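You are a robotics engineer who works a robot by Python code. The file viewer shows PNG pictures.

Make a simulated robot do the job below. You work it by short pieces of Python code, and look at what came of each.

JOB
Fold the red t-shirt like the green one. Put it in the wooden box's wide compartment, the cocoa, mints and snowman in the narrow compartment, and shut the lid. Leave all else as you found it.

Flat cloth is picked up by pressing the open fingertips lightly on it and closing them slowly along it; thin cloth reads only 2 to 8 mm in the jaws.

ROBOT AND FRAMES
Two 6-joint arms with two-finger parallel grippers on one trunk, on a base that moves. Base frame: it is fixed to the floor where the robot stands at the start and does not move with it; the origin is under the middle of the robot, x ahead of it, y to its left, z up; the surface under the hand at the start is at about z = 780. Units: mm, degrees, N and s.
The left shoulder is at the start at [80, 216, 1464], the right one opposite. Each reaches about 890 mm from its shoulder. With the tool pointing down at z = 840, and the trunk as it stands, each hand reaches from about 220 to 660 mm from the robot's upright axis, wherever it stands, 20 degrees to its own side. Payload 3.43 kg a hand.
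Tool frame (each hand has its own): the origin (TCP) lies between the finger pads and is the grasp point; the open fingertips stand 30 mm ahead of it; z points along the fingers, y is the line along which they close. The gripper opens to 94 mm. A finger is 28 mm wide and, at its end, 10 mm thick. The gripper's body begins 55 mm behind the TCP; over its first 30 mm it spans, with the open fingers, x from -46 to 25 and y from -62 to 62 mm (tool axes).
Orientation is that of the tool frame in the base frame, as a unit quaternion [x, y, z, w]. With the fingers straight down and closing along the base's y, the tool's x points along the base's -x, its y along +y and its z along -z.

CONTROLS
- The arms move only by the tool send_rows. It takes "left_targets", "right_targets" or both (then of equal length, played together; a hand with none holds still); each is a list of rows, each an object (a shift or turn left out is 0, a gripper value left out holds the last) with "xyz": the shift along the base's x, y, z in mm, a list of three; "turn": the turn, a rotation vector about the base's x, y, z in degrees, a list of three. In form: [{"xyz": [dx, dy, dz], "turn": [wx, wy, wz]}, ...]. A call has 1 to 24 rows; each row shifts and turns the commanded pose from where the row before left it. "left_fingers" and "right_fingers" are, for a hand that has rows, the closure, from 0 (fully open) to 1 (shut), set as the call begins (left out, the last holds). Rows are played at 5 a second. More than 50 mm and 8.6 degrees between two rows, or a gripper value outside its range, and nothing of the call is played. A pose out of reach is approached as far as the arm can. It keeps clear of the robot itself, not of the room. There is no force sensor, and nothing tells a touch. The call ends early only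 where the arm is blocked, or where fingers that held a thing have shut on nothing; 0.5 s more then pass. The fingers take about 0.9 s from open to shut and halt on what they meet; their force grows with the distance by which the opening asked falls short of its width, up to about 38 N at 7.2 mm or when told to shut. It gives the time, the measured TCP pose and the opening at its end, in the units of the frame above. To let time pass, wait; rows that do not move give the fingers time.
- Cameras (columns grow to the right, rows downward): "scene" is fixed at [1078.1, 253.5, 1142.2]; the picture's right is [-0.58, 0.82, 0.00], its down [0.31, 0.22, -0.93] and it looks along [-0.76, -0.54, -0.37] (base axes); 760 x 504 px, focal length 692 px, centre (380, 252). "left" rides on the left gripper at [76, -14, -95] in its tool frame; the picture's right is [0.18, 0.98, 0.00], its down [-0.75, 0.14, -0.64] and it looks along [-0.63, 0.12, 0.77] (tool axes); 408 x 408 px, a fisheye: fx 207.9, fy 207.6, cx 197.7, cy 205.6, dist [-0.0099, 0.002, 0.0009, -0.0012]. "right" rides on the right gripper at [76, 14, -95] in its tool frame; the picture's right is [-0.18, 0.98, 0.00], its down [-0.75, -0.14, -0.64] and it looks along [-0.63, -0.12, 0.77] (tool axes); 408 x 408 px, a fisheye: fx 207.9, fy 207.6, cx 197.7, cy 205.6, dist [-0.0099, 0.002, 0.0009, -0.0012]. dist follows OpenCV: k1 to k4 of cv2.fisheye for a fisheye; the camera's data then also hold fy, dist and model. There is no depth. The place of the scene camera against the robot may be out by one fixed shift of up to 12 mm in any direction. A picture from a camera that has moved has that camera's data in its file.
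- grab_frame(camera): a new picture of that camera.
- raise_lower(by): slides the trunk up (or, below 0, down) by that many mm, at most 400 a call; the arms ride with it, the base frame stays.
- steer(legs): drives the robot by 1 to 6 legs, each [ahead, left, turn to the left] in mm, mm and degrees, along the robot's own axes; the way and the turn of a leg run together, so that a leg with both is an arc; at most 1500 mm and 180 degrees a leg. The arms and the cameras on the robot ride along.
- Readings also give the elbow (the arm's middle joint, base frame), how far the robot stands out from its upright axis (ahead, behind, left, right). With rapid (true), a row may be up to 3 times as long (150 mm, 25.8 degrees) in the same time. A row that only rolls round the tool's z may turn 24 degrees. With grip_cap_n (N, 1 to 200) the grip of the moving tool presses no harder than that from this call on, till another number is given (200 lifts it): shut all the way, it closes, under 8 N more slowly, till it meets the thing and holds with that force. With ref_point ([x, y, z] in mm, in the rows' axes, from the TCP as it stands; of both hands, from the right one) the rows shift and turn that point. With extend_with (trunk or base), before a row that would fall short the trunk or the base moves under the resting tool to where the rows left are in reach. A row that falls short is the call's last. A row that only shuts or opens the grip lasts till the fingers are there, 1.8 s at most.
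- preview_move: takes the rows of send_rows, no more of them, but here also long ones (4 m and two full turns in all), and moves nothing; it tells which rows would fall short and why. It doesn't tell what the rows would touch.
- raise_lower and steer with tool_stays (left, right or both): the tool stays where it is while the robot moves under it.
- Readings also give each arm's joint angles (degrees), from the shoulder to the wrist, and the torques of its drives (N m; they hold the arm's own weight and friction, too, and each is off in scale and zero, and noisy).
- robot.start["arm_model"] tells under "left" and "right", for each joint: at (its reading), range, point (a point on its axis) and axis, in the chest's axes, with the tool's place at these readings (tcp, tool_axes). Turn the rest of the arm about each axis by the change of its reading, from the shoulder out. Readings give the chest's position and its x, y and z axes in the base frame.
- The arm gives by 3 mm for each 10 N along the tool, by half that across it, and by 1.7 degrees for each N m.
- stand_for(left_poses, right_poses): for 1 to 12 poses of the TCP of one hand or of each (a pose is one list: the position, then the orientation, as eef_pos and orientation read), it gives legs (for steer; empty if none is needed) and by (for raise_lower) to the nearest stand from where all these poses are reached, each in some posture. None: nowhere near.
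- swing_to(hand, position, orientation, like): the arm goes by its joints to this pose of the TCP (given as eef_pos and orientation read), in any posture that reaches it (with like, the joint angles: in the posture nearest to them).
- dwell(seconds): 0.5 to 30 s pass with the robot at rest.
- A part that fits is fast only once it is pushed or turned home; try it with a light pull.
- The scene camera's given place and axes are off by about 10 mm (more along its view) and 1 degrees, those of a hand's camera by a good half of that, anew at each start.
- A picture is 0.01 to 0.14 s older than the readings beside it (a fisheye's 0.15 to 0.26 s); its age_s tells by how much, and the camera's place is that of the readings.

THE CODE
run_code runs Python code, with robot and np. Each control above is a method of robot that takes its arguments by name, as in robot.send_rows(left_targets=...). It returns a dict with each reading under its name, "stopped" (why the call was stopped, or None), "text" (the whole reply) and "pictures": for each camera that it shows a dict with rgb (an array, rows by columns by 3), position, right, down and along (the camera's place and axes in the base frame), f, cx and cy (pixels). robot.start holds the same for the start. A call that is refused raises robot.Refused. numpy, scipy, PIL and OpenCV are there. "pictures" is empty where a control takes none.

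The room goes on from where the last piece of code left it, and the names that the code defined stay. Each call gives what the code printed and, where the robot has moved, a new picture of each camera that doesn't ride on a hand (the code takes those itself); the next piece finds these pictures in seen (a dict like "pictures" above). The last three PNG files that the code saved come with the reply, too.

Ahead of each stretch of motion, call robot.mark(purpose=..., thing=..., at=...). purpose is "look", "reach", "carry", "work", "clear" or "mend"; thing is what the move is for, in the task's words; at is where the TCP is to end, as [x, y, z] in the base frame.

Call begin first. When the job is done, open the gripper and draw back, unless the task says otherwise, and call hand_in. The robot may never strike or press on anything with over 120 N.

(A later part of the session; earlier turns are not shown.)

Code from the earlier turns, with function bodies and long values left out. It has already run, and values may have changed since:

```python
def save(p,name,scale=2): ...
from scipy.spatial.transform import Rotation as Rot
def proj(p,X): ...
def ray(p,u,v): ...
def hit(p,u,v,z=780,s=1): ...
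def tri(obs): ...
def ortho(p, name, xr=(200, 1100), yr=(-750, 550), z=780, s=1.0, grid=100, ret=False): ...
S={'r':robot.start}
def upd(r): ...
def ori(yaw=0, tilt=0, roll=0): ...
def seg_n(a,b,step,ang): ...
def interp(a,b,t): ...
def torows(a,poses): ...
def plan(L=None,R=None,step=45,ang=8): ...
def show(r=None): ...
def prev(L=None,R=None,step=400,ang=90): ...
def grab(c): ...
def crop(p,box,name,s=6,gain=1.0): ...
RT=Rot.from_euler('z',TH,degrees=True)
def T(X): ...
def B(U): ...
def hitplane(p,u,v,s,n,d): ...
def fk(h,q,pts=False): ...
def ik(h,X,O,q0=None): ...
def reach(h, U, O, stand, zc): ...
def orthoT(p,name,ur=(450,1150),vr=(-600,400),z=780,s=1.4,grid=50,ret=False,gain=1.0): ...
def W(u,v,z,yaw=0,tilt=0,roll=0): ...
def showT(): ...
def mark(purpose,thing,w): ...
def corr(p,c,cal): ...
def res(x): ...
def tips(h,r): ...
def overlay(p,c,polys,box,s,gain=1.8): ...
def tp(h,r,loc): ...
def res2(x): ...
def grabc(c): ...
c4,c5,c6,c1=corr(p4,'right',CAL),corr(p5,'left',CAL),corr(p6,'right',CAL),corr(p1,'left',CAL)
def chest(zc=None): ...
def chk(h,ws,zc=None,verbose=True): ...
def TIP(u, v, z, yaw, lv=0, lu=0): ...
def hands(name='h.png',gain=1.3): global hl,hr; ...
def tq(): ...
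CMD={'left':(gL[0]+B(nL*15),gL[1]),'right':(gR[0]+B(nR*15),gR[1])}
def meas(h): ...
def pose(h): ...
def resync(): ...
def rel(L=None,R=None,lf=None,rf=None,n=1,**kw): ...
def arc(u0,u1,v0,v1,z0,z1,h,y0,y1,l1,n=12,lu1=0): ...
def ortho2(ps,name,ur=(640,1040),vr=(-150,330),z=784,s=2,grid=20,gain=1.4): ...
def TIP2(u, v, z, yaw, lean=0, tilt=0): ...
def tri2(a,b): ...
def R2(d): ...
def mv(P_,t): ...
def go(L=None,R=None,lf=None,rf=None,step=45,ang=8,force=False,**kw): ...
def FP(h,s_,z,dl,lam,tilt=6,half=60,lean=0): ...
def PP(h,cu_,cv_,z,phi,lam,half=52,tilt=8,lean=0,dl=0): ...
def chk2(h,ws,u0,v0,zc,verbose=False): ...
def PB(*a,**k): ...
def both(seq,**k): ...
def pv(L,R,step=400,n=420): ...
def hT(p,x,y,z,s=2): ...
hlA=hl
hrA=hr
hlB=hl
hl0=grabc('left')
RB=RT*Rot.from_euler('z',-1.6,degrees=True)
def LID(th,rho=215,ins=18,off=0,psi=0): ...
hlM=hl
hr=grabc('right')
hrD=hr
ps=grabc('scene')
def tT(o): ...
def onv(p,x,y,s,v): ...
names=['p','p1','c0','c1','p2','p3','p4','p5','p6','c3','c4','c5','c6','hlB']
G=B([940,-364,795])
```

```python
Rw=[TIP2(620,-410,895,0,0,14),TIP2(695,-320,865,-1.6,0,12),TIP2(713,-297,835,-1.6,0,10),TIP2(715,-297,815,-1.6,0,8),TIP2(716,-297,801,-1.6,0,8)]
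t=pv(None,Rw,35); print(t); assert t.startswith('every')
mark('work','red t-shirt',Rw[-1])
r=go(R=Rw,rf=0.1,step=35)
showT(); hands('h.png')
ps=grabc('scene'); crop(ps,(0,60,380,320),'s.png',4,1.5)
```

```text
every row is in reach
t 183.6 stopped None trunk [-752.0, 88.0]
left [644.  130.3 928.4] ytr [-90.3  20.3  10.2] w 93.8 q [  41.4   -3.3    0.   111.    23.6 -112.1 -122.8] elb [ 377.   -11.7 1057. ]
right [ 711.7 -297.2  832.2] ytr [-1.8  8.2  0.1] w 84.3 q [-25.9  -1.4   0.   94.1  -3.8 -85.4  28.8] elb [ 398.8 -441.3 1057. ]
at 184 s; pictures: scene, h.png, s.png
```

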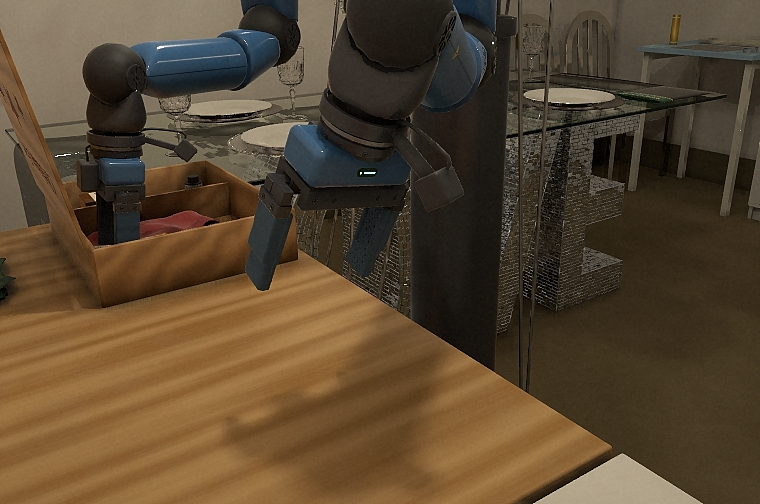

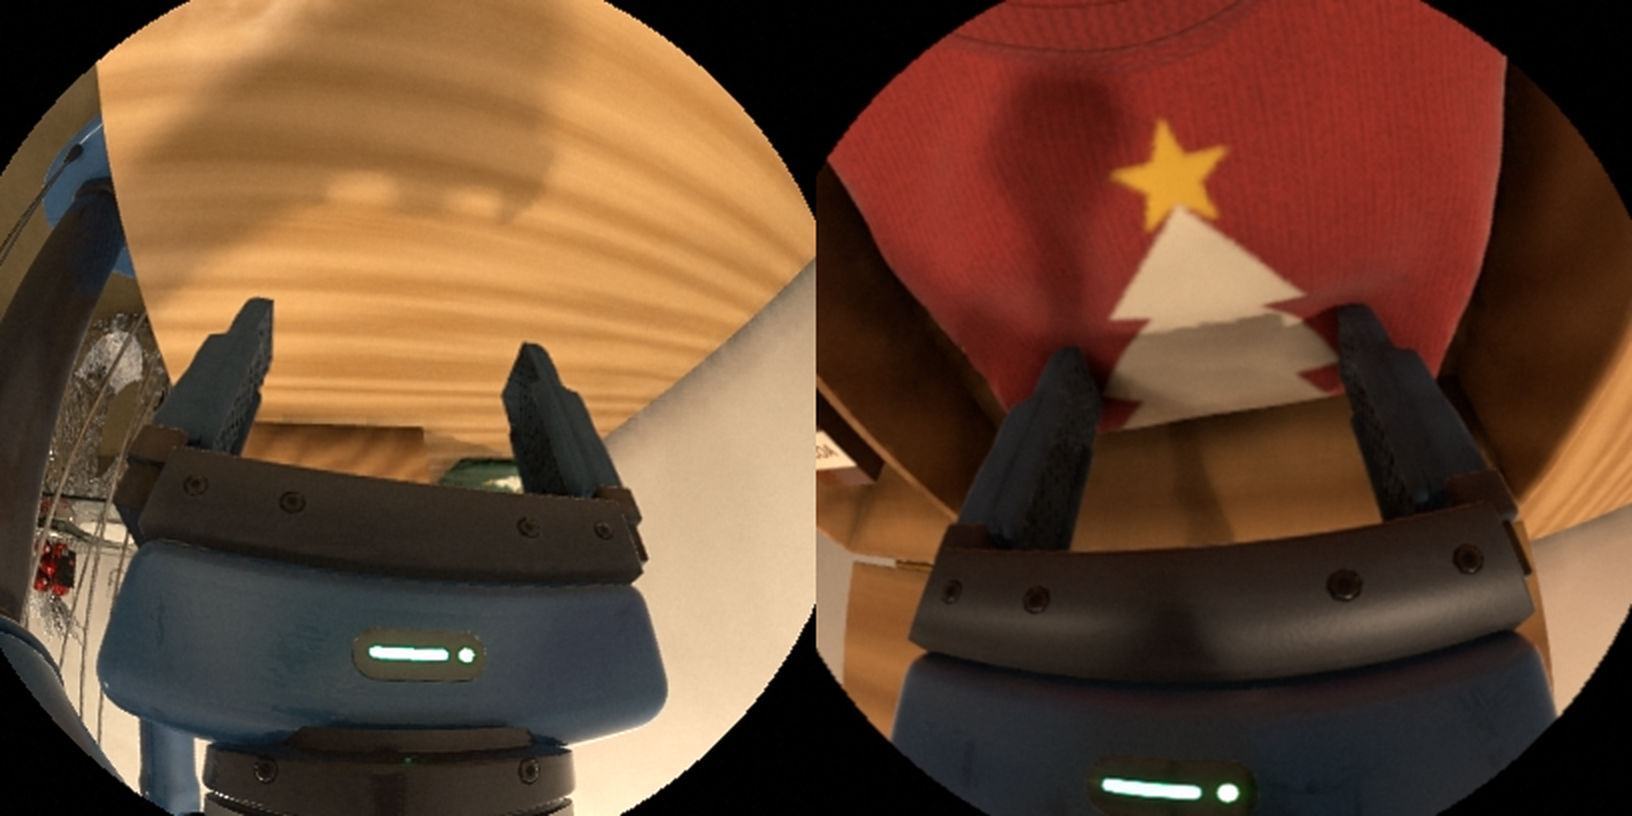

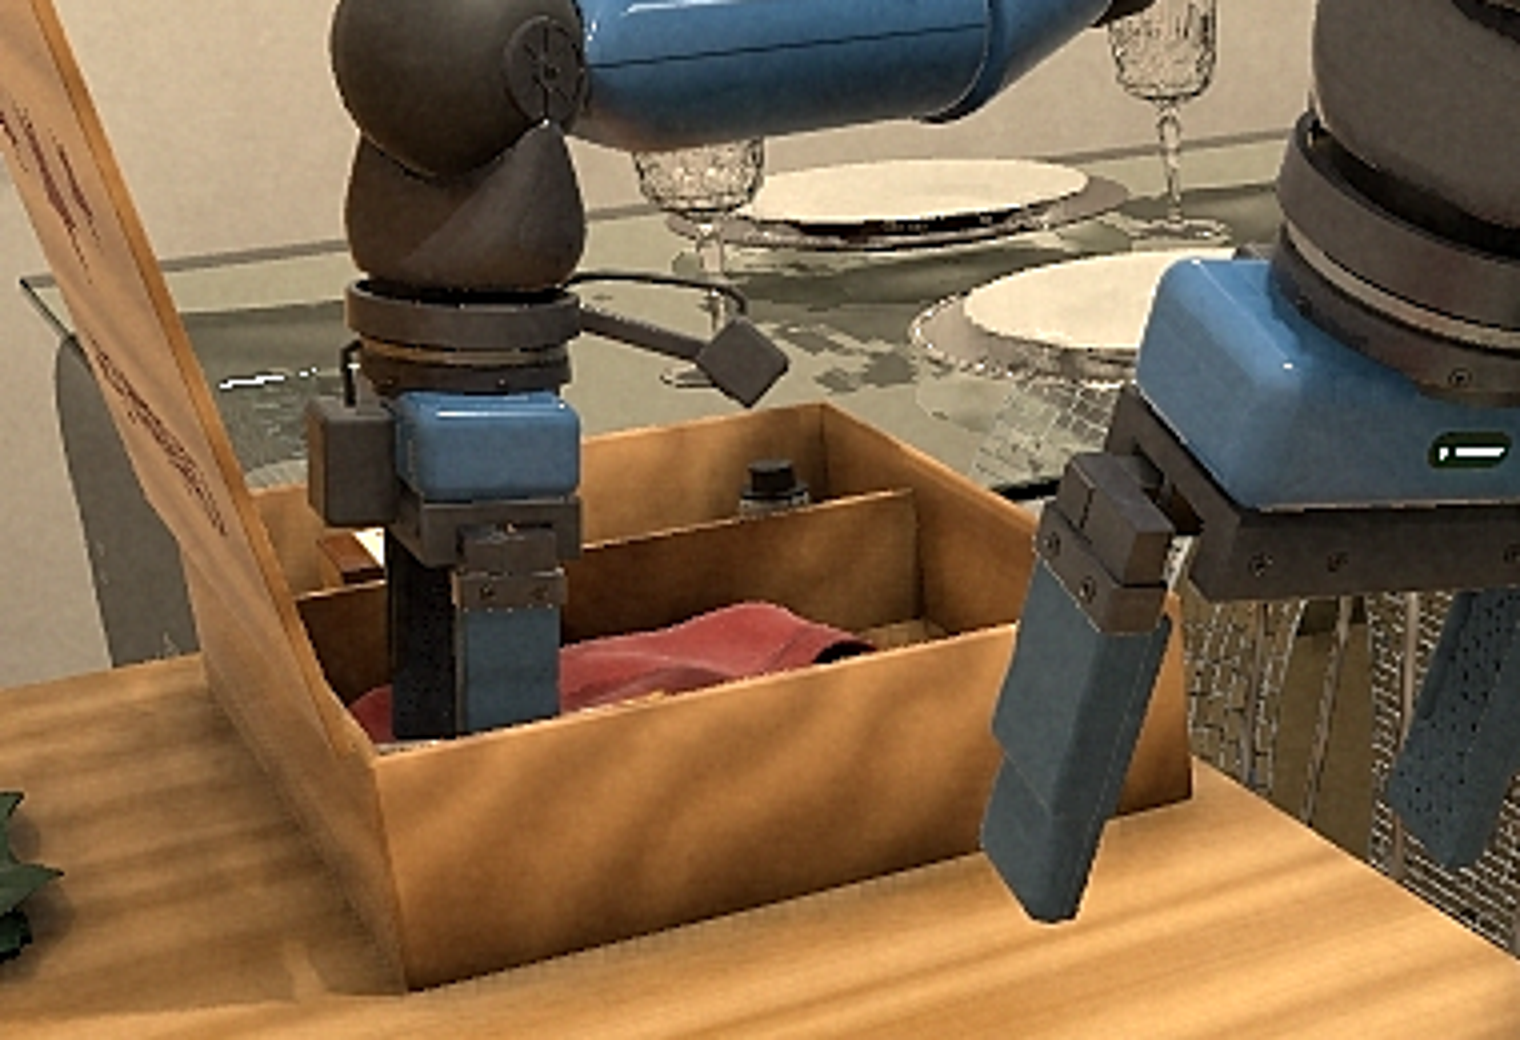

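```python
Rw=[TIP2(715,-297,825,-1.6,0,9),TIP2(708,-305,885,-1.6,0,12)]
mark('clear','red t-shirt',Rw[-1])
r=go(R=Rw,step=32)
hands('h.png'); hrE=hr
ps=grabc('scene'); crop(ps,(0,60,380,320),'s.png',4,1.5)
ortho2([hrD,hrE],'a.png',(520,770),(-420,-180),808,3,20,1.4)
```

```text
at 185 s; pictures: scene, h.png, s.png, a.png
```

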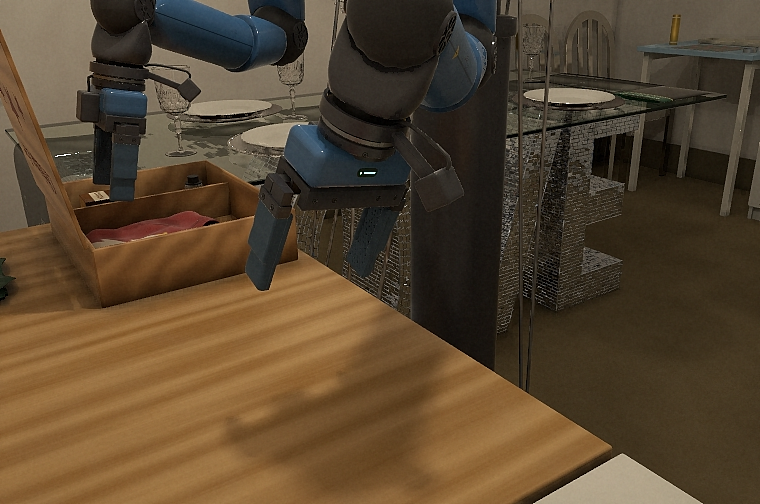

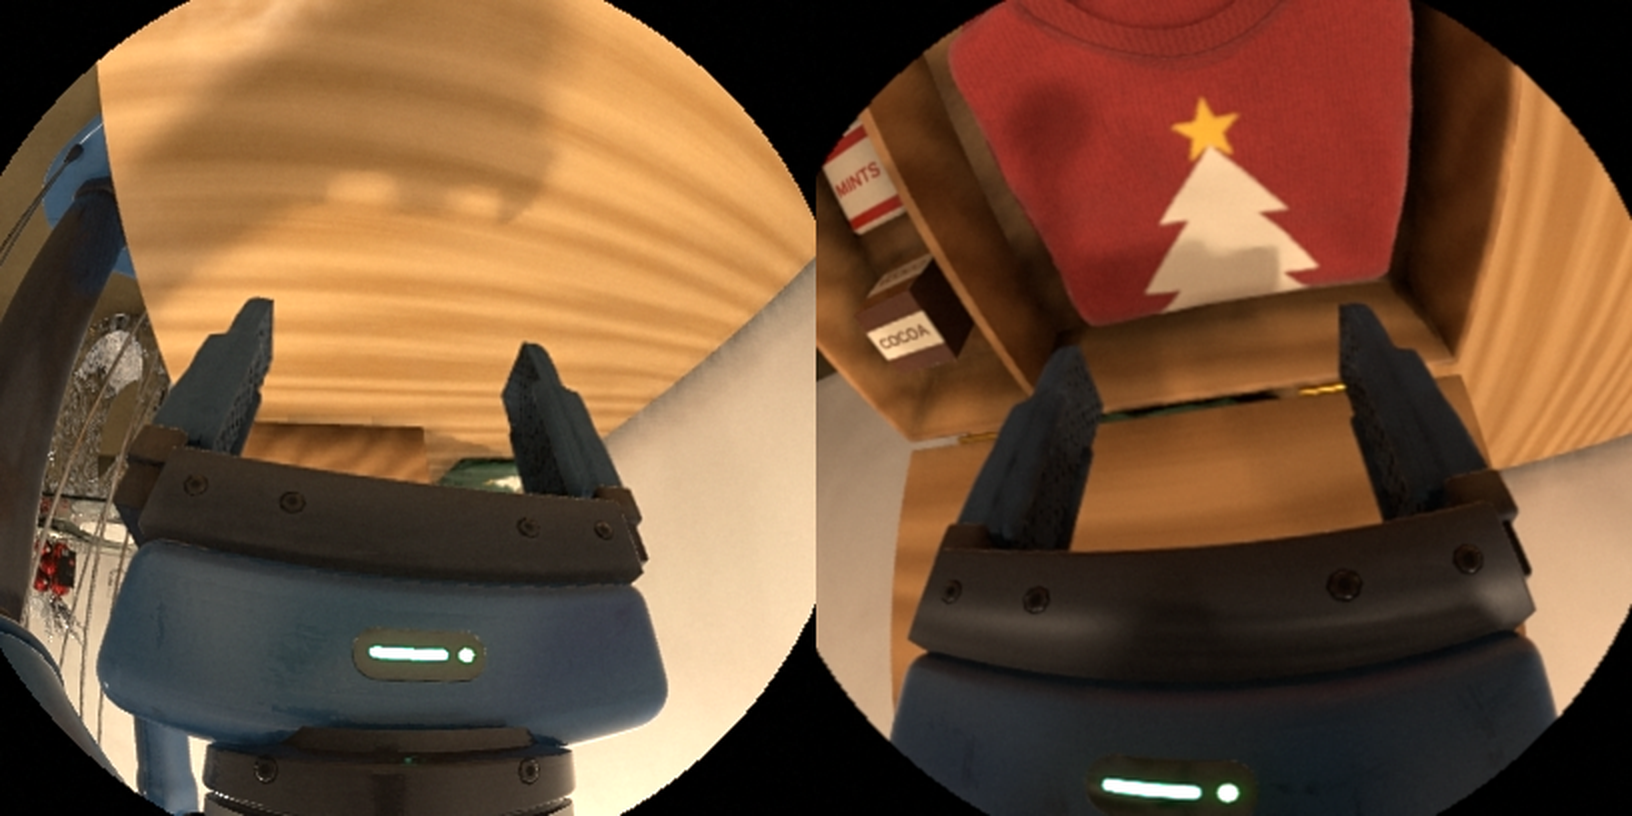

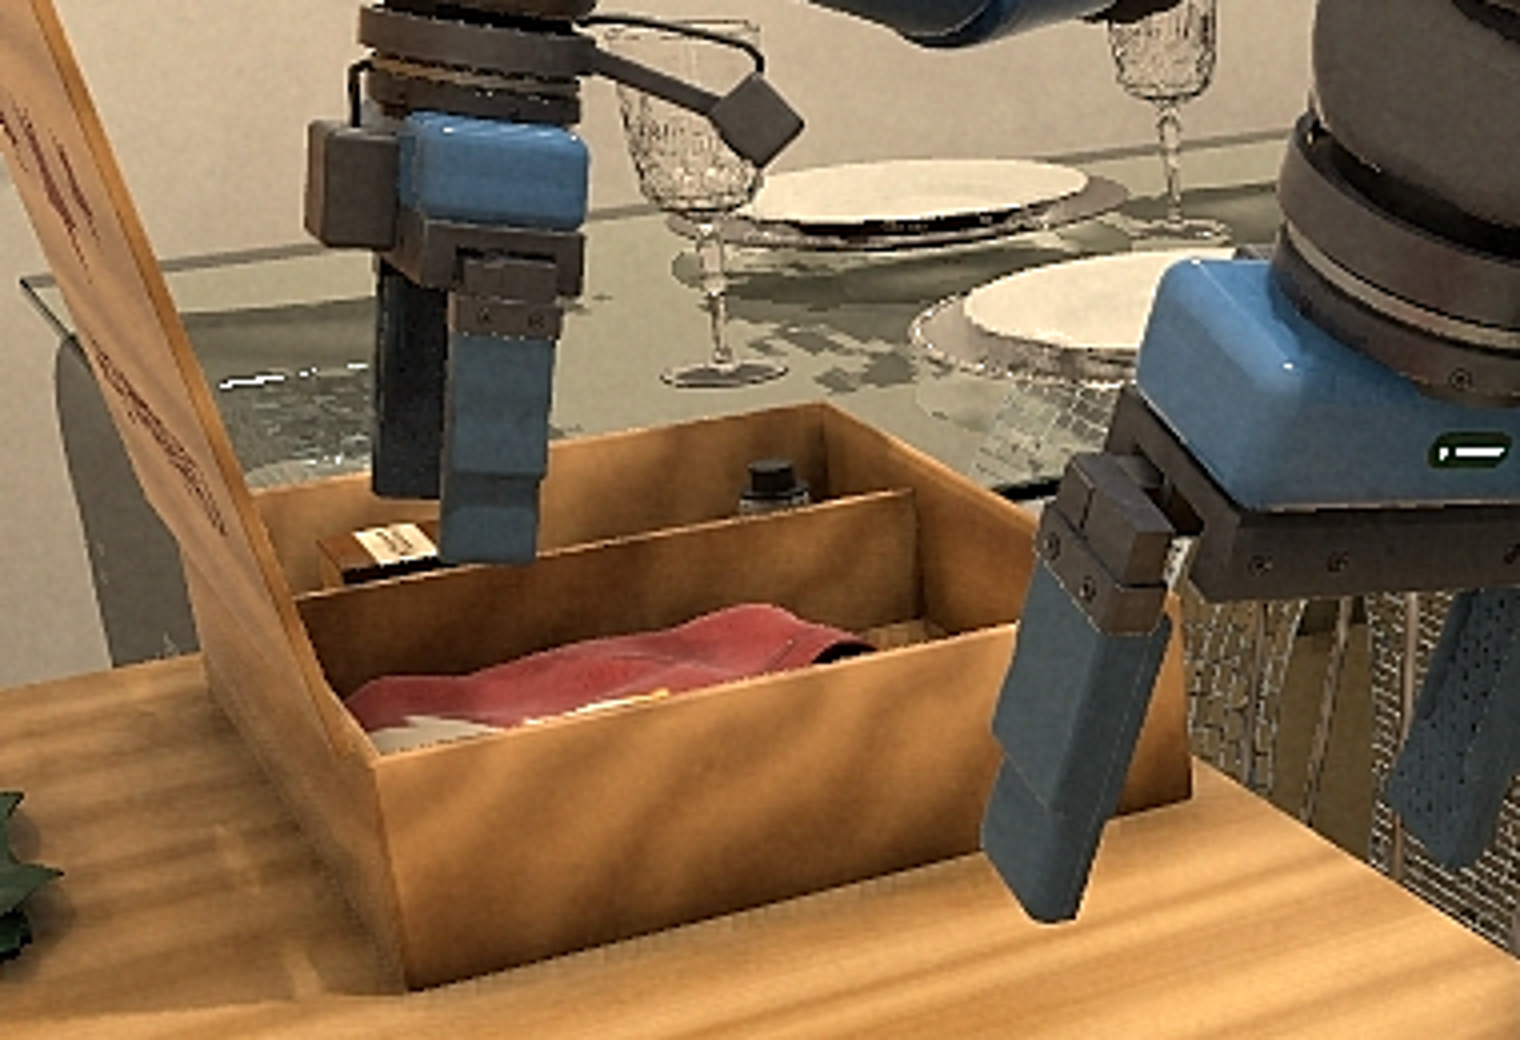

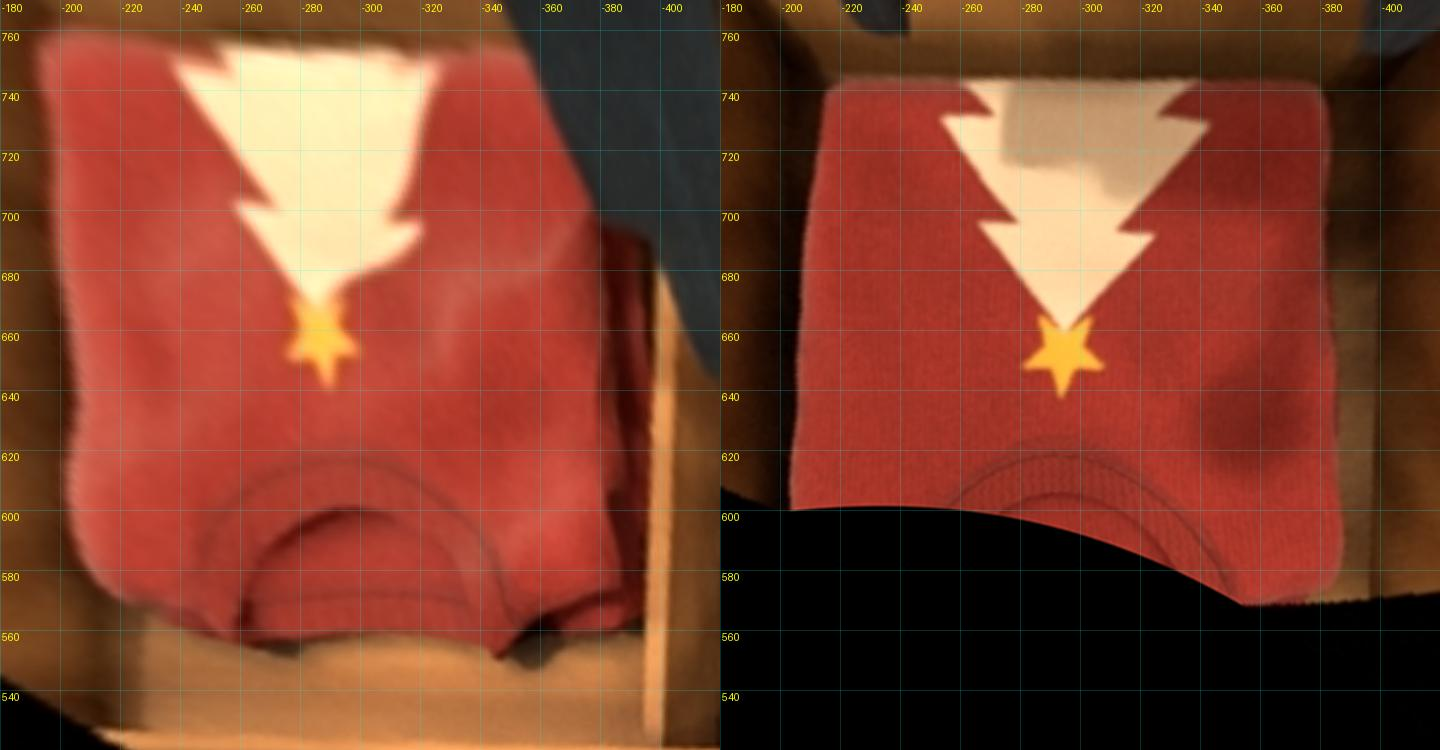

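```python
Rw=[TIP2(660,-318,862,-24,0,9),TIP2(628,-326,832,-40,0,5),TIP2(624,-327,812,-42,0,4),TIP2(624,-327,799,-42,0,4)]
up=[TIP2(624,-327,822,-42,0,4),TIP2(640,-350,890,-25,0,10)]
t=pv(None,Rw+up,35); print(t); assert t.startswith('every')
mark('work','red t-shirt',Rw[-1])
r=go(R=Rw,step=35); showT()
mark('clear','red t-shirt',up[-1])
r=go(R=up,step=35)
hands('h.png'); hrF=hr
ps=grabc('scene'); crop(ps,(0,60,380,320),'s.png',4,1.5)
ortho2([hrE,hrF],'a.png',(520,770),(-420,-180),806,3,20,1.4)
```

```text
every row is in reach
t 186.6 stopped None trunk [-752.0, 88.0]
left [644.4 130.3 928.3] ytr [-90.3  20.3  10.2] w 93.8 q [  41.4   -3.3    0.   111.    23.6 -112.2 -122.8] elb [ 377.   -11.7 1057. ]
right [ 622.6 -325.9  829.1] ytr [-42.1   4.2  -0.1] w 84.3 q [-29.1 -12.7   0.  104.8  -4.1 -90.9  72.2] elb [ 335.8 -475.5 1059. ]
at 188 s; pictures: scene, h.png, s.png, a.png
```

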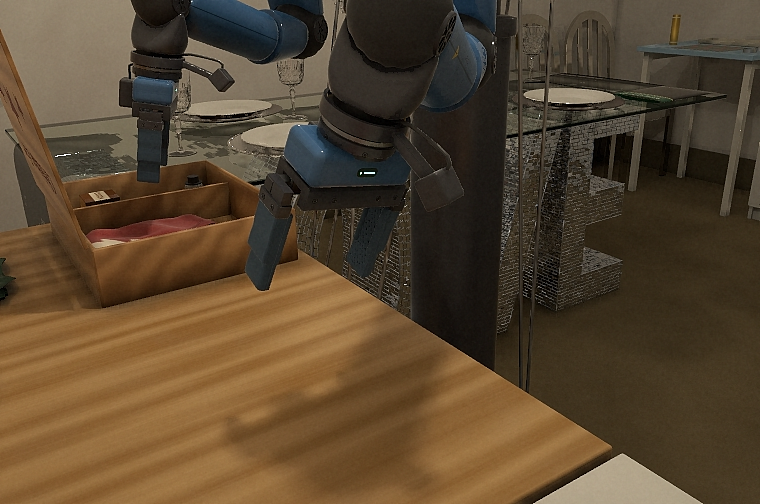

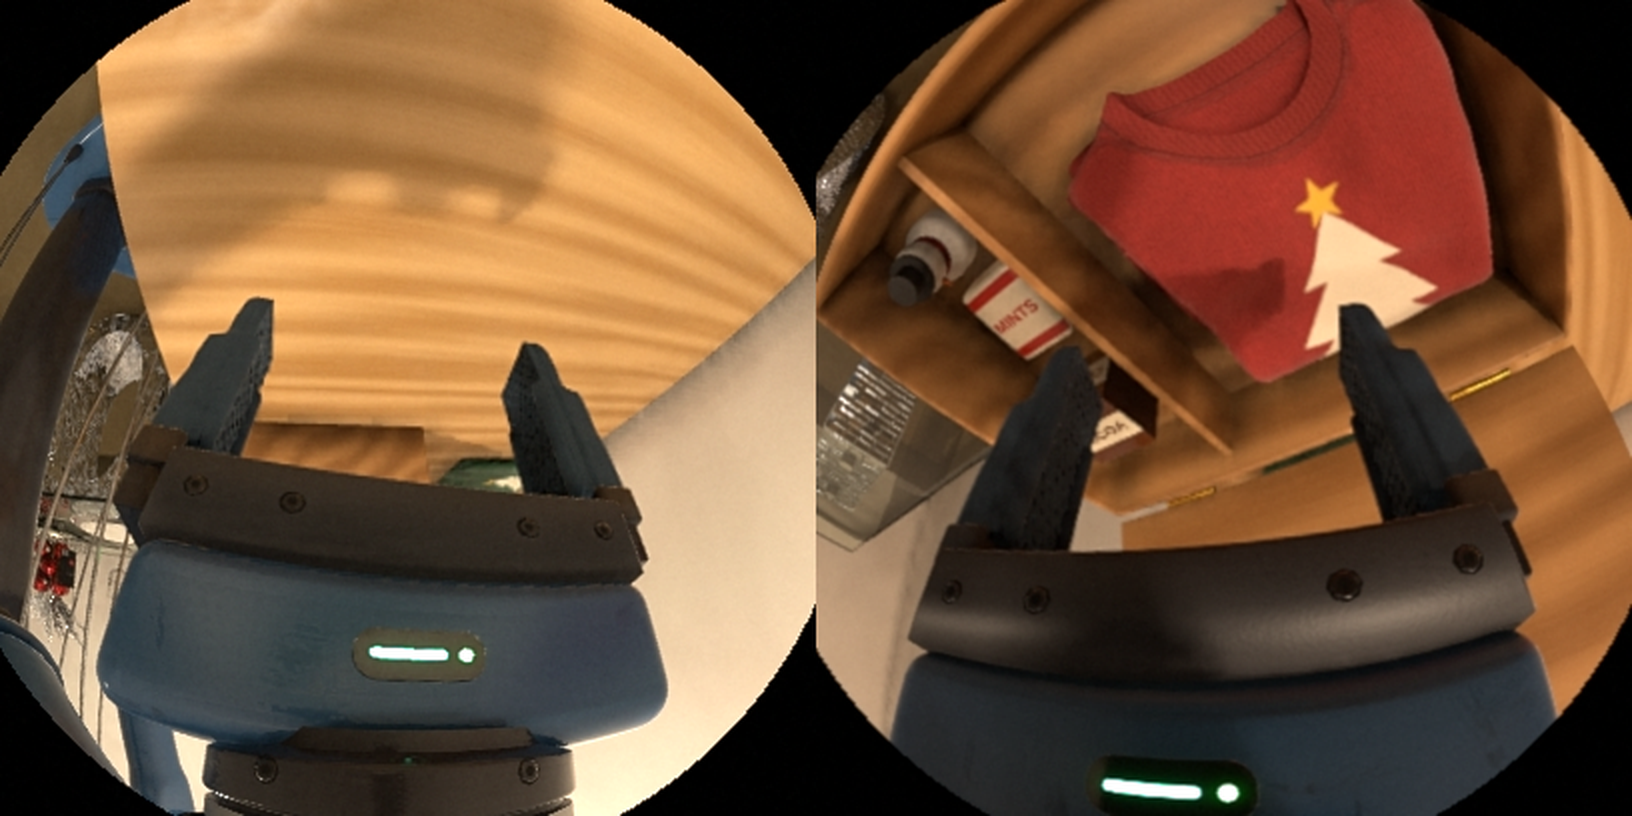

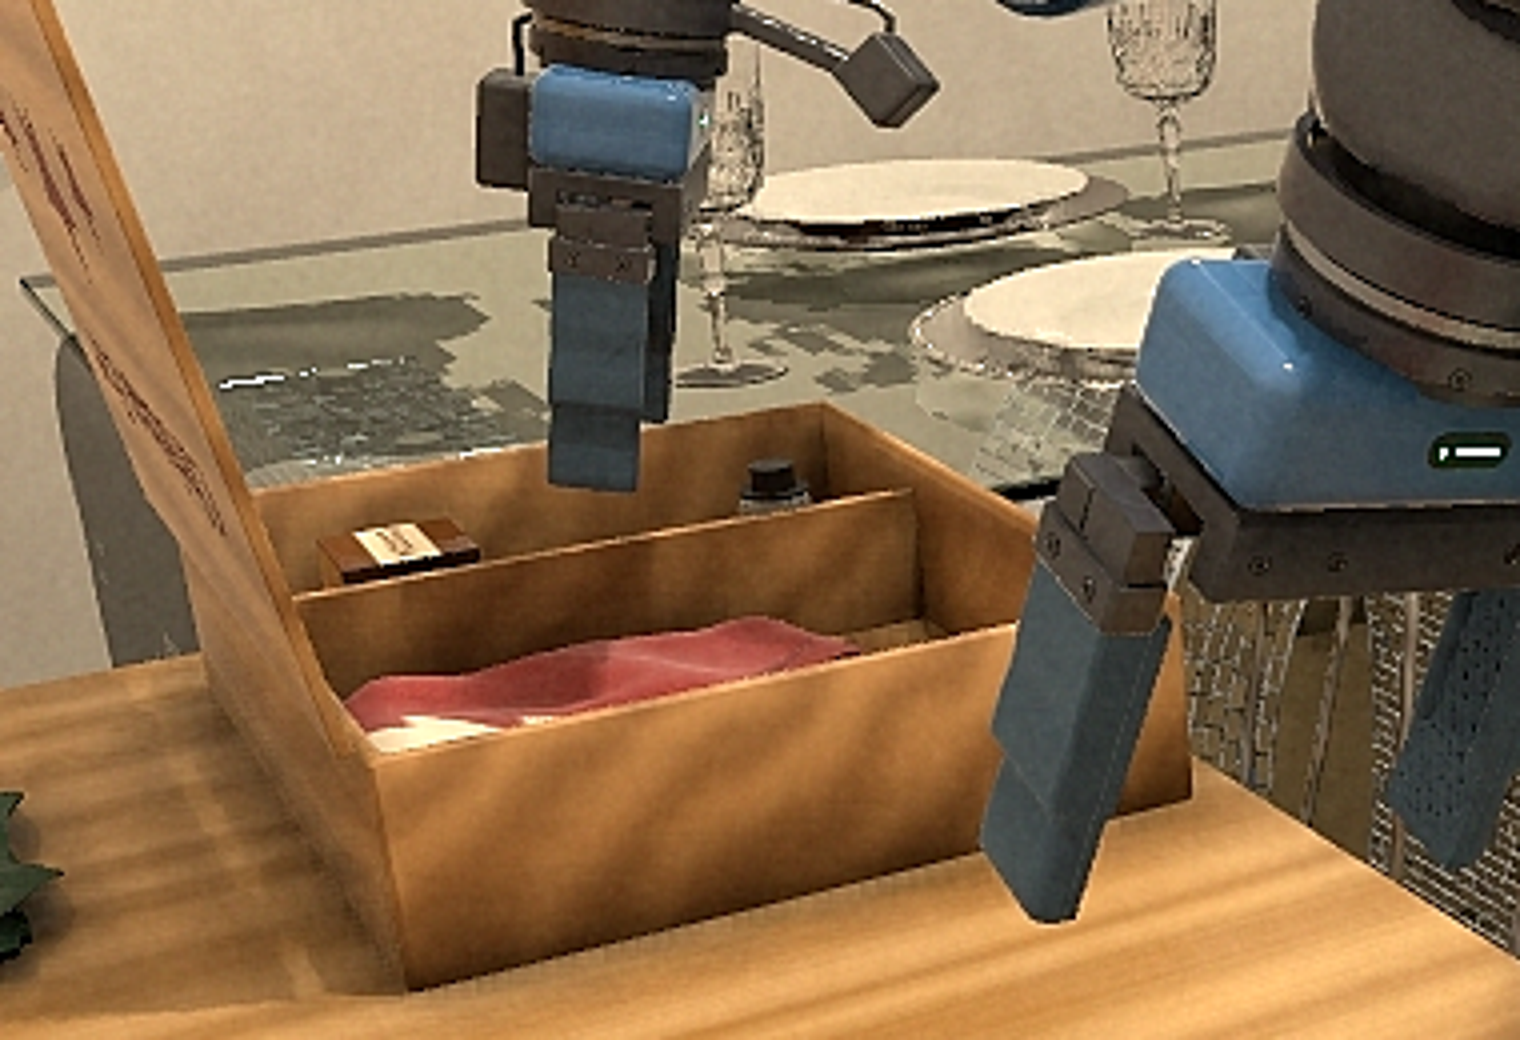

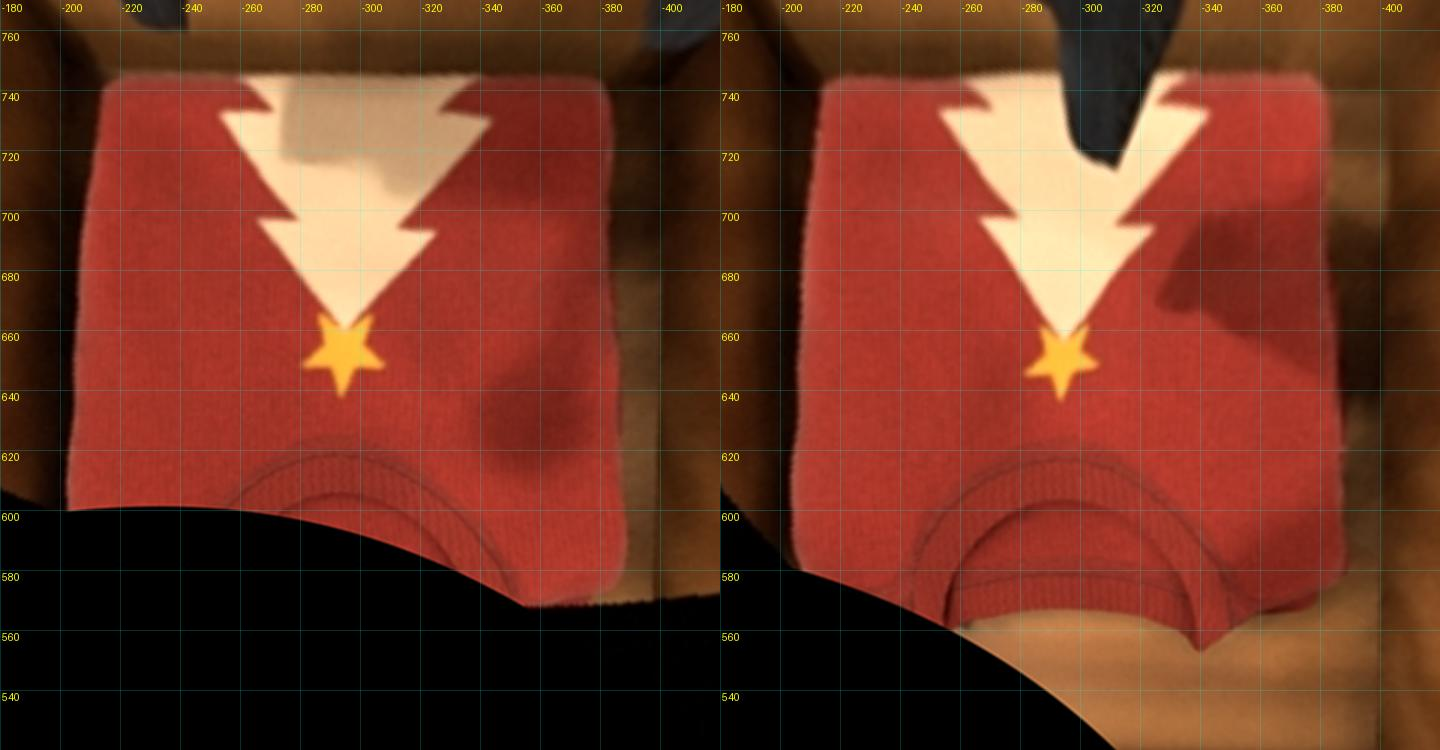

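```python
HG=np.array([761.,-525.,853.5])
def LID(th,rho=230,ins=17,off=3,roll=None):
    t=np.radians(th); rr=np.array([-np.cos(t),0,np.sin(t)]); n=np.array([np.sin(t),0,np.cos(t)]); z=np.array([0,1.,0])
    t2=t if roll is None else np.radians(roll); x=np.array([-np.cos(t2),0,np.sin(t2)]); y=np.cross(z,x)
    O=RB*Rot.from_matrix(np.array([x,y,z]).T)
    tip=B(HG)+RB.apply(rr*rho+n*off+z*ins)
    return (tip-O.apply([0,0,30]),O)
pre=LID(101,ins=-32)
def mixp(f,tip):
    O=interp(CMD['right'],pre,f)[1]; return (B(tip)-O.apply([0,0,30]),O)
Rw=[mixp(.3,[675,-440,945]),mixp(.6,[715,-525,1010]),mixp(.85,[765,-562,1058]),pre]
arc=[LID(101)]+[LID(a) for a in (90,75,60,45,30,15,3.5)]+[LID(3.5,ins=-30)]
print(chk('right',Rw+arc,None,True))
print(pv(None,Rw,45)); print(pv(None,Rw+arc,400))
```

```text
right [ 678.7 -450.9  972.7] q [  13.1   -5.1    0.   118.2   23.2 -115.    42.6] err 32.9 elb [ 377.7 -454.8 1056.3] wr [ 677.7 -518.6 1146.7]
right [ 721.2 -548.1 1028.1] q [  34.5    8.4    0.    97.5   54.8 -115.    62.6] err 96.0 elb [ 448.5 -503.3 1067.6] wr [ 712.  -676.8 1119.3]
right [ 768.1 -591.  1064.9] q [  40.6   20.     0.    77.5   80.3 -115.    90.1] err 83.1 elb [ 496.  -554.8 1092.8] wr [ 742.8 -758.1 1097.5]
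right [ 806.1 -588.3 1078.7] q [  39.8   25.6    0.    65.4   90.7 -115.   102.2] err 46.7 elb [ 521.7 -572.7 1109.8] wr [ 769.9 -771.8 1078.3]
right [ 807.4 -539.3 1078.7] q [  35.3   22.9    0.    69.7   91.5 -115.   104. ] err 29.1 elb [ 518.1 -552.  1101. ] wr [ 782. -731. 1078.]
right [ 763.6 -538.1 1083.5] q [  37.9   15.1    0.    81.7   94.5 -115.    98.2] err 39.4 elb [ 477.6 -531.9 1080.4] wr [ 733.5 -723.6 1081.2]
right [ 704.  -536.4 1076.4] q [  42.     5.6    0.    92.6   96.4 -115.    85.5] err 57.2 elb [ 428.2 -501.3 1063.6] wr [ 669.9 -710.3 1072.7]
right [ 648.3 -534.9 1054.2] q [  45.9   -2.6    0.    98.2   95.1 -115.    67.6] err 79.5 elb [ 387.8 -468.1 1056.9] wr [ 614.8 -693.2 1050.9]
right [ 600.2 -533.5 1018.3] q [  49.1   -8.9    0.    98.7   89.7 -115.    44.6] err 102.7 elb [ 360.2 -439.3 1056.8] wr [ 572.8 -675.  1018.5]
right [ 563.  -532.5  971.1] q [  51.7  -12.     0.    94.1   80.1 -115.    17.5] err 119.5 elb [ 348.4 -423.5 1058.4] wr [ 545.  -662.5  977.9]
right [ 539.3 -531.8  915.9] q [  54.3  -10.1    0.    82.3   67.4 -115.   -13.3] err 122.2 elb [ 357.1 -432.1 1057.3] wr [ 531.2 -665.2  924.8]
right [ 531.3 -531.6  870.5] q [  61.3   28.3    0.     2.    35.3 -115.   -69.5] err 48.5 elb [ 474.8 -631.1 1118.9] wr [ 538.5 -742.3  826. ]
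right [ 530.  -578.6  870.5] q [  65.7   31.7    0.     2.    31.6 -115.   -69.6] err 44.2 elb [ 468.6 -654.4 1131.8] wr [ 531.1 -785.8  847.1]
[ 33.  96.  83.  47.  29.  39.  57.  79. 103. 119. 122.  48.  44.]
right hand would fall short: row 2, 3, 4, 5, 6, 7, 8, 9 (row 2: joint 5 at its end (1 is at the shoulder); short by 7.0 mm and 2.0 degrees; the last pose is in reach with the trunk moved by -350.0 mm; with extend_with the robot looks for a place from which the rows are in reach)
right hand would fall short: row 1, 2, 3, 4, 5, 6, 7, 8, 9, 10, 11, 12, 13 (row 1: joint 5 at its end (1 is at the shoulder); short by 49.0 mm and 14.0 degrees; the last pose is in reach with the trunk moved by -500.0 mm; with extend_with the robot looks for a place from which the rows are in reach)
at 188 s; pictures: scene
```

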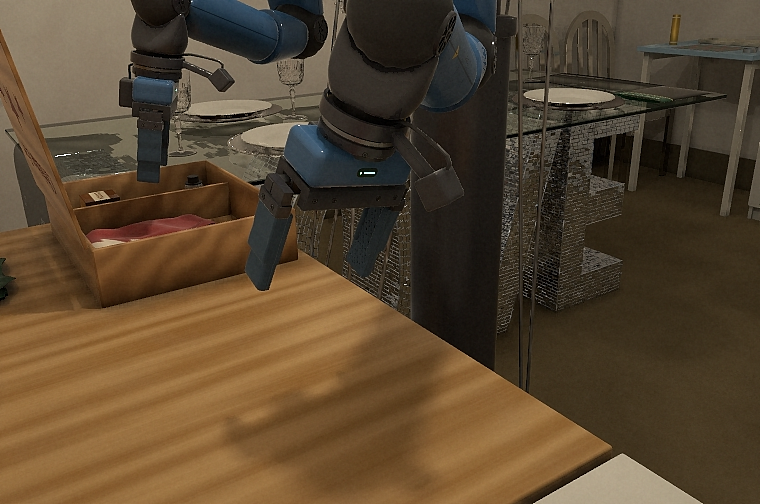

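```python
HG=np.array([770.,-188.,853.5])
def LID(th,rho=225,ins=14,off=3,psi=0,roll=None):
    t=np.radians(th); rr=np.array([-np.cos(t),0,np.sin(t)]); n=np.array([np.sin(t),0,np.cos(t)]); vv=np.array([0,1.,0])
    t2=t if roll is None else np.radians(roll); r2=np.array([-np.cos(t2),0,np.sin(t2)])
    p=np.radians(psi); z=-vv*np.cos(p)-r2*np.sin(p); x=-r2*np.cos(p)+vv*np.sin(p); y=np.cross(z,x)
    O=RB*Rot.from_matrix(np.array([x,y,z]).T)
    tip=B(HG)+RB.apply(rr*rho+n*off-vv*ins)
    return (tip-O.apply([0,0,30]),O)
for zc in (1420,1350):
  for psi in (10,20,30):
    for rho in (225,190):
        print(zc,psi,rho); chk('left',[LID(a,rho,psi=psi) for a in (101,50,3.5)],zc,True)
```

```text
1420 10 225
left [ 817.3 -173.8 1078.9] q [   5.1   18.3    0.    83.    82.1 -101.3  -69.1] err 0.0 elb [ 513.    -6.6 1087.7] wr [ 829.8   27.9 1113.8]
left [ 624.8 -168.4 1031.8] q [  12.1  -17.     0.   112.9   83.2  -99.  -125.6] err 0.0 elb [ 296.4  -38.7 1062.7] wr [ 607.7   34.1 1059. ]
left [ 540.9 -166.1  870.5] q [  11.8  -25.     0.    99.9   75.7  -93.1 -172. ] err 96.5 elb [ 248.6  -49.4 1076. ] wr [538.1  17.  957.6]
1420 10 190
left [ 810.6 -173.6 1044.6] q [   5.2   17.     0.    78.8   81.1 -100.6  -74.8] err 0.0 elb [ 505.4   -7.1 1084.4] wr [ 823.1   28.1 1079.4]
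left [ 647.3 -169.  1005. ] q [  10.9  -13.3    0.   105.2   82.5  -97.3 -129.6] err 0.0 elb [ 318.5  -32.5 1059. ] wr [ 630.2   33.4 1032.2]
left [ 575.8 -167.   868.4] q [  10.6  -20.9    0.    96.5   76.4  -91.2 -172. ] err 91.4 elb [ 272.5  -41.9 1068.3] wr [564.9  18.7 953.9]
1420 20 225
left [ 818.2 -175.2 1083.9] q [   3.7   20.2    0.    87.3   73.8 -105.2  -64.9] err 0.0 elb [ 524.1   -9.3 1092.7] wr [ 837.1   17.1 1152.6]
left [ 621.5 -169.7 1035.6] q [  11.1  -21.3    0.   121.6   75.1  -93.3 -122. ] err 0.0 elb [ 270.1  -43.2 1069. ] wr [ 582.    24.2 1089.3]
left [ 535.8 -167.3  870.9] q [   9.   -31.     0.   104.7   75.1  -79.9 -172. ] err 96.1 elb [ 212.6  -49.9 1090.4] wr [502.6   1.8 966. ]
1420 20 190
left [ 811.5 -175.  1049.5] q [   3.8   18.3    0.    83.8   72.5 -103.8  -70.1] err 0.0 elb [ 513.3   -9.9 1087.7] wr [ 830.4   17.3 1118.3]
left [ 644.  -170.3 1008.8] q [   9.8  -17.8    0.   114.2   74.8  -91.1 -125.4] err 0.0 elb [ 290.6  -37.1 1063.8] wr [ 604.5   23.6 1062.5]
left [ 570.8 -168.2  868.7] q [   8.7  -26.6    0.   101.3   76.   -79.5 -172. ] err 90.0 elb [ 238.   -44.7 1079.4] wr [530.4   6.  960.4]
1420 30 225
left [ 819.1 -177.4 1088.5] q [   1.6   22.4    0.    90.6   65.5 -109.8  -61.5] err 0.0 elb [ 537.2  -14.7 1099.2] wr [ 843.7   -0.4 1189.1]
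left [ 618.4 -171.8 1039.3] q [   7.8  -25.4    0.   129.4   65.8  -86.5 -117.4] err 0.0 elb [ 244.4  -41.7 1076.9] wr [ 557.6    7.6 1117.8]
left [ 531.1 -169.3  871.1] q [  -9.9  -39.5    0.   110.2   76.4  -47.4 -172. ] err 93.4 elb [ 165.2    8.3 1117.1] wr [449.3 -35.8 977.2]
1420 30 190
left [ 812.4 -177.2 1054.2] q [   1.6   20.     0.    87.9   64.  -107.7  -66.4] err 0.0 elb [ 523.8  -15.1 1092.4] wr [ 837.    -0.2 1154.7]
left [ 640.9 -172.4 1012.5] q [   6.7  -22.1    0.   122.4   65.8  -84.1 -120.3] err 0.0 elb [ 264.1  -36.6 1070.4] wr [ 580.1    7.  1090.9]
left [ 566.  -170.3  869. ] q [   0.7  -33.     0.   106.    76.3  -60.4 -172. ] err 87.7 elb [ 198.8  -28.  1096. ] wr [491.6 -18.7 968.1]
1350 10 225
left [ 817.3 -173.8 1078.9] q [   5.1   20.4    0.    92.7   84.6 -102.7  -57.2] err 0.0 elb [ 524.9   -5.3 1023.3] wr [ 829.8   27.9 1113.8]
left [ 624.8 -168.4 1031.8] q [  12.1  -15.8    0.   124.7   85.4 -100.3 -112.6] err 0.0 elb [303.4 -37.1 991.4] wr [ 607.7   34.1 1059. ]
left [ 540.9 -166.1  870.5] q [  16.6  -26.9    0.   108.3   80.9 -100.5 -172. ] err 65.6 elb [ 240.1  -62.4 1010.2] wr [534.1  31.1 926.3]
1350 10 190
left [ 810.6 -173.6 1044.6] q [   5.2   18.     0.    89.9   83.5 -102.3  -62.5] err 0.0 elb [ 511.5   -6.5 1017. ] wr [ 823.1   28.  1079.4]
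left [ 647.3 -169.  1005. ] q [  10.8  -13.     0.   117.5   84.3  -98.7 -116.9] err 0.0 elb [320.3 -32.2 988.7] wr [ 630.2   33.4 1032.2]
left [ 575.8 -167.   868.4] q [  14.   -22.7    0.   105.    81.5  -97.3 -172. ] err 60.0 elb [ 263.1  -50.3 1001.5] wr [562.   30.6 922.3]
1350 20 225
left [ 818.2 -175.2 1083.9] q [   3.7   23.3    0.    95.4   77.1 -108.1  -53.4] err 0.0 elb [ 542.    -7.8 1032.1] wr [ 837.1   17.1 1152.6]
left [ 621.5 -169.7 1035.6] q [  11.1  -19.1    0.   132.8   76.3  -96.6 -109. ] err 0.0 elb [283.2 -40.4 995.6] wr [ 582.    24.2 1089.3]
left [ 535.8 -167.3  870.9] q [  16.3  -32.8    0.   113.    79.5  -90.4 -172. ] err 69.0 elb [ 207.6  -72.  1025.3] wr [500.3  19.6 935.2]
1350 20 190
left [ 811.5 -175.  1049.5] q [   3.8   20.5    0.    93.3   75.6 -107.   -58.5] err 0.0 elb [ 526.1   -8.8 1023.7] wr [ 830.4   17.2 1118.3]
left [ 644.  -170.3 1008.8] q [   9.8  -16.6    0.   125.9   75.4  -94.4 -112.9] err 0.0 elb [298.2 -35.6 992.3] wr [ 604.5   23.6 1062.5]
left [ 570.8 -168.2  868.7] q [  13.6  -28.5    0.   109.9   80.3  -87.1 -172. ] err 61.9 elb [ 229.   -58.4 1014.1] wr [527.2  19.9 929.8]
1350 30 225
left [ 819.1 -177.4 1088.5] q [   1.6   26.5    0.    97.4   69.6 -114.   -50.6] err 0.0 elb [ 559.8  -13.6 1042.5] wr [ 843.7   -0.4 1189.1]
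left [ 618.4 -171.8 1039.3] q [   7.8  -22.2    0.   140.3   65.6  -92.4 -104.5] err 0.0 elb [ 263.8  -38.6 1000.6] wr [ 557.6    7.6 1117.8]
left [ 531.1 -169.3  871.1] q [   8.3  -39.9    0.   118.1   78.4  -71.  -172. ] err 71.6 elb [ 163.5  -56.  1048.4] wr [462.7  -6.6 947.1]
1350 30 190
left [ 812.4 -177.2 1054.2] q [   1.6   23.3    0.    95.9   67.8 -112.3  -55.4] err 0.0 elb [ 542.1  -14.2 1031.9] wr [ 837.    -0.2 1154.7]
left [ 640.9 -172.4 1012.5] q [   6.7  -19.9    0.   133.6   65.1  -89.7 -108.1] err 0.0 elb [277.5 -34.8 996.7] wr [ 580.1    7.  1091. ]
left [ 566.  -170.3  869. ] q [   8.6  -35.     0.   114.7   79.3  -71.5 -172. ] err 63.5 elb [ 190.1  -52.5 1031.9] wr [491.6  -1.1 938.8]
at 188 s; pictures: none, as the robot has not moved
```

```python
def LID(th,rho=225,ins=17,off=3):
    t=np.radians(th); rr=np.array([-np.cos(t),0,np.sin(t)]); n=np.array([np.sin(t),0,np.cos(t)]); z=np.array([0,-1.,0])
    O=RB*Rot.from_matrix(np.array([rr,np.cross(z,rr),z]).T)
    tip=B(HG)+RB.apply(rr*rho+n*off+z*ins)
    return (tip-O.apply([0,0,30]),O)
pre=LID(101,ins=-32)
c=np.array(S['r']['chest position']); A=np.array(S['r']['chest axes']).T
q0=np.array(S['r']['left_joint angles'])
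q1,e=ik('left',A.T@(pre[0]-c),Rot.from_matrix(A.T)*pre[1],np.array([10,18,0,76,90,-100,105.])); print(q1,e)
```

```text
[  11.2   18.5    0.    75.5   91.  -103.9  105.1] 1.7070421843992393e-13
at 188 s; pictures: none, as the robot has not moved
```

```python
Lw=[]
N=28
for i in range(1,N+1):
    f=i/N; q=q0+(q1-q0)*f; X,M=fk('left',q)
    Lw.append((A@X+c,Rot.from_matrix(A@M)))
Lw[-1]=pre
for w in Lw[::3]+[Lw[-1]]:
    print(T(w[0]+w[1].apply([0,0,30])),T(w[0]+w[1].apply([76,-14,-95])))
print([round(np.degrees((b[1]*a[1].inv()).magnitude()),1) for a,b in zip([CMD['left']]+Lw[:-1],Lw)])
Rk=[CMD['right'],TIP2(650,-500,897,-5,0,13),TIP2(662,-650,900,15,0,15)]
Rw=[]
for i in range(1,N+1):
    f=min(1,i/14)*2; j=min(int(f),1); Rw.append(interp(Rk[j],Rk[j+1],f-j))
arc=[LID(101)]+[LID(a) for a in (90,75,60,45,30,15,3.5)]+[LID(3.5,ins=-30)]
print(chk('left',Lw[3::4]+arc,None,True))
print(pv(Lw[3::4]+arc,Rw[3::4]+[Rw[-1]]*len(arc),400))
```

```text
[660.1 110.8 902.4] [615.4 224.9 983.5]
[690.8  81.1 909.2] [621.5 192.4 975.6]
[717.7  49.7 919.6] [630.  152.2 977.8]
[741.   17.3 933.7] [642.4 109.4 992.1]
[760.5 -15.3 951. ] [ 660.5   69.1 1017.9]
[776.8 -47.2 971.3] [ 685.6   35.6 1051.5]
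[790.  -77.8 994.2] [ 718.4   10.8 1087. ]
[ 800.8 -106.6 1019.2] [ 758.5   -6.3 1117.9]
[ 809.5 -133.2 1045.9] [ 803.4  -19.3 1138.6]
[ 816.8 -157.3 1073.8] [ 848.5  -33.1 1145.7]
[ 816.8 -157.3 1073.8] [ 848.5  -33.1 1145.7]
[np.float64(6.9), np.float64(6.9), np.float64(7.0), np.float64(7.0), np.float64(7.1), np.float64(7.1), np.float64(7.2), np.float64(7.2), np.float64(7.3), np.float64(7.4), np.float64(7.4), np.float64(7.5), np.float64(7.5), np.float64(7.6), np.float64(7.7), np.float64(7.7), np.float64(7.8), np.float64(7.8), np.float64(7.9), np.float64(8.0), np.float64(8.0), np.float64(8.1), np.float64(8.1), np.float64(8.2), np.float64(8.3), np.float64(8.3), np.float64(8.4), np.float64(8.4)]
left [684.4  95.7 934.6] q [  37.2   -0.2    0.   105.9   33.2 -111.   -90.2] err 0.0 elb [ 393.1   -0.5 1058. ] wr [ 640.9  195.  1108.6]
left [719.3  57.6 946.5] q [  32.9    2.9    0.   100.9   42.9 -109.8  -57.7] err 0.0 elb [ 411.     8.3 1060.5] wr [ 674.1  185.4 1100.3]
left [748.3  18.  963.8] q [  28.5    6.     0.    95.8   52.5 -108.6  -25.1] err 0.0 elb [ 430.1   14.3 1064.1] wr [ 706.8  171.7 1092.9]
left [771.9 -21.5 986. ] q [  24.2    9.1    0.    90.7   62.1 -107.5    7.4] err 0.0 elb [ 450.1   17.5 1068.6] wr [ 738.6  154.  1086.7]
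left [ 790.7  -59.5 1012.4] q [  19.9   12.2    0.    85.7   71.7 -106.3   40. ] err 0.0 elb [ 470.5   17.8 1074.3] wr [ 769.   132.3 1081.4]
left [ 805.6  -95.1 1042. ] q [  15.6   15.4    0.    80.6   81.4 -105.1   72.6] err 0.0 elb [ 491.1   15.1 1080.9] wr [ 797.4  106.7 1077.1]
left [ 817.6 -127.3 1073.8] q [  11.2   18.5    0.    75.5   91.  -103.9  105.1] err 0.0 elb [ 511.4    9.4 1088.5] wr [ 823.4   77.6 1073.8]
left [ 816.2 -176.3 1073.8] q [  5.3  16.8   0.   77.9  90.7 -98.  105.8] err 0.0 elb [ 504.5   -7.  1084.4] wr [ 822.    28.6 1073.8]
left [ 773.4 -175.1 1078.5] q [  6.1   9.7   0.   88.5  91.3 -98.7  98.3] err 0.0 elb [ 462.1  -10.4 1069.7] wr [ 779.2   29.8 1078.5]
left [ 715.  -173.5 1071.6] q [   7.5    0.5    0.    98.4   91.6 -100.1   84.1] err 0.0 elb [ 405.   -16.6 1058.5] wr [ 720.8   31.5 1071.7]
left [ 660.5 -171.9 1049.9] q [   9.4   -7.9    0.   103.4   91.2 -102.    65.6] err 0.0 elb [ 351.9  -25.1 1056.5] wr [ 666.3   33.  1049.9]
left [ 613.4 -170.6 1014.7] q [  11.5  -14.7    0.   103.1   89.6 -104.2   43.3] err 0.0 elb [ 310.4  -34.9 1060.6] wr [ 619.2   34.3 1014.7]
left [ 577.1 -169.6  968.6] q [  13.8  -18.4    0.    97.5   86.8 -106.2   18.6] err 0.0 elb [ 288.3  -43.1 1065. ] wr [582.8  35.3 968.6]
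left [ 553.9 -169.   914.6] q [  15.7  -18.3    0.    86.9   83.1 -107.1   -7.4] err 0.0 elb [ 289.4  -45.5 1064.9] wr [559.6  36.  914.6]
left [ 546.1 -168.7  870.2] q [  16.4  -15.4    0.    75.3   80.1 -106.5  -28. ] err 0.0 elb [ 307.3  -40.9 1061.3] wr [551.8  36.2 870.2]
left [ 547.4 -121.8  870.2] q [  27.4  -13.     0.    73.6   74.  -115.   -29.6] err 5.7 elb [ 325.2  -44.4 1059.1] wr [552.4  79.2 871.1]
[0. 0. 0. 0. 0. 0. 0. 0. 0. 0. 0. 0. 0. 0. 0. 6.]
left hand would fall short: row 16 (row 16: joint 5 at its end (1 is at the shoulder); short by 7.0 mm and 0.0 degrees; the last pose is in reach with the trunk moved by 50.0 mm; with extend_with the robot looks for a place from which the rows are in reach)
at 188 s; pictures: scene
```

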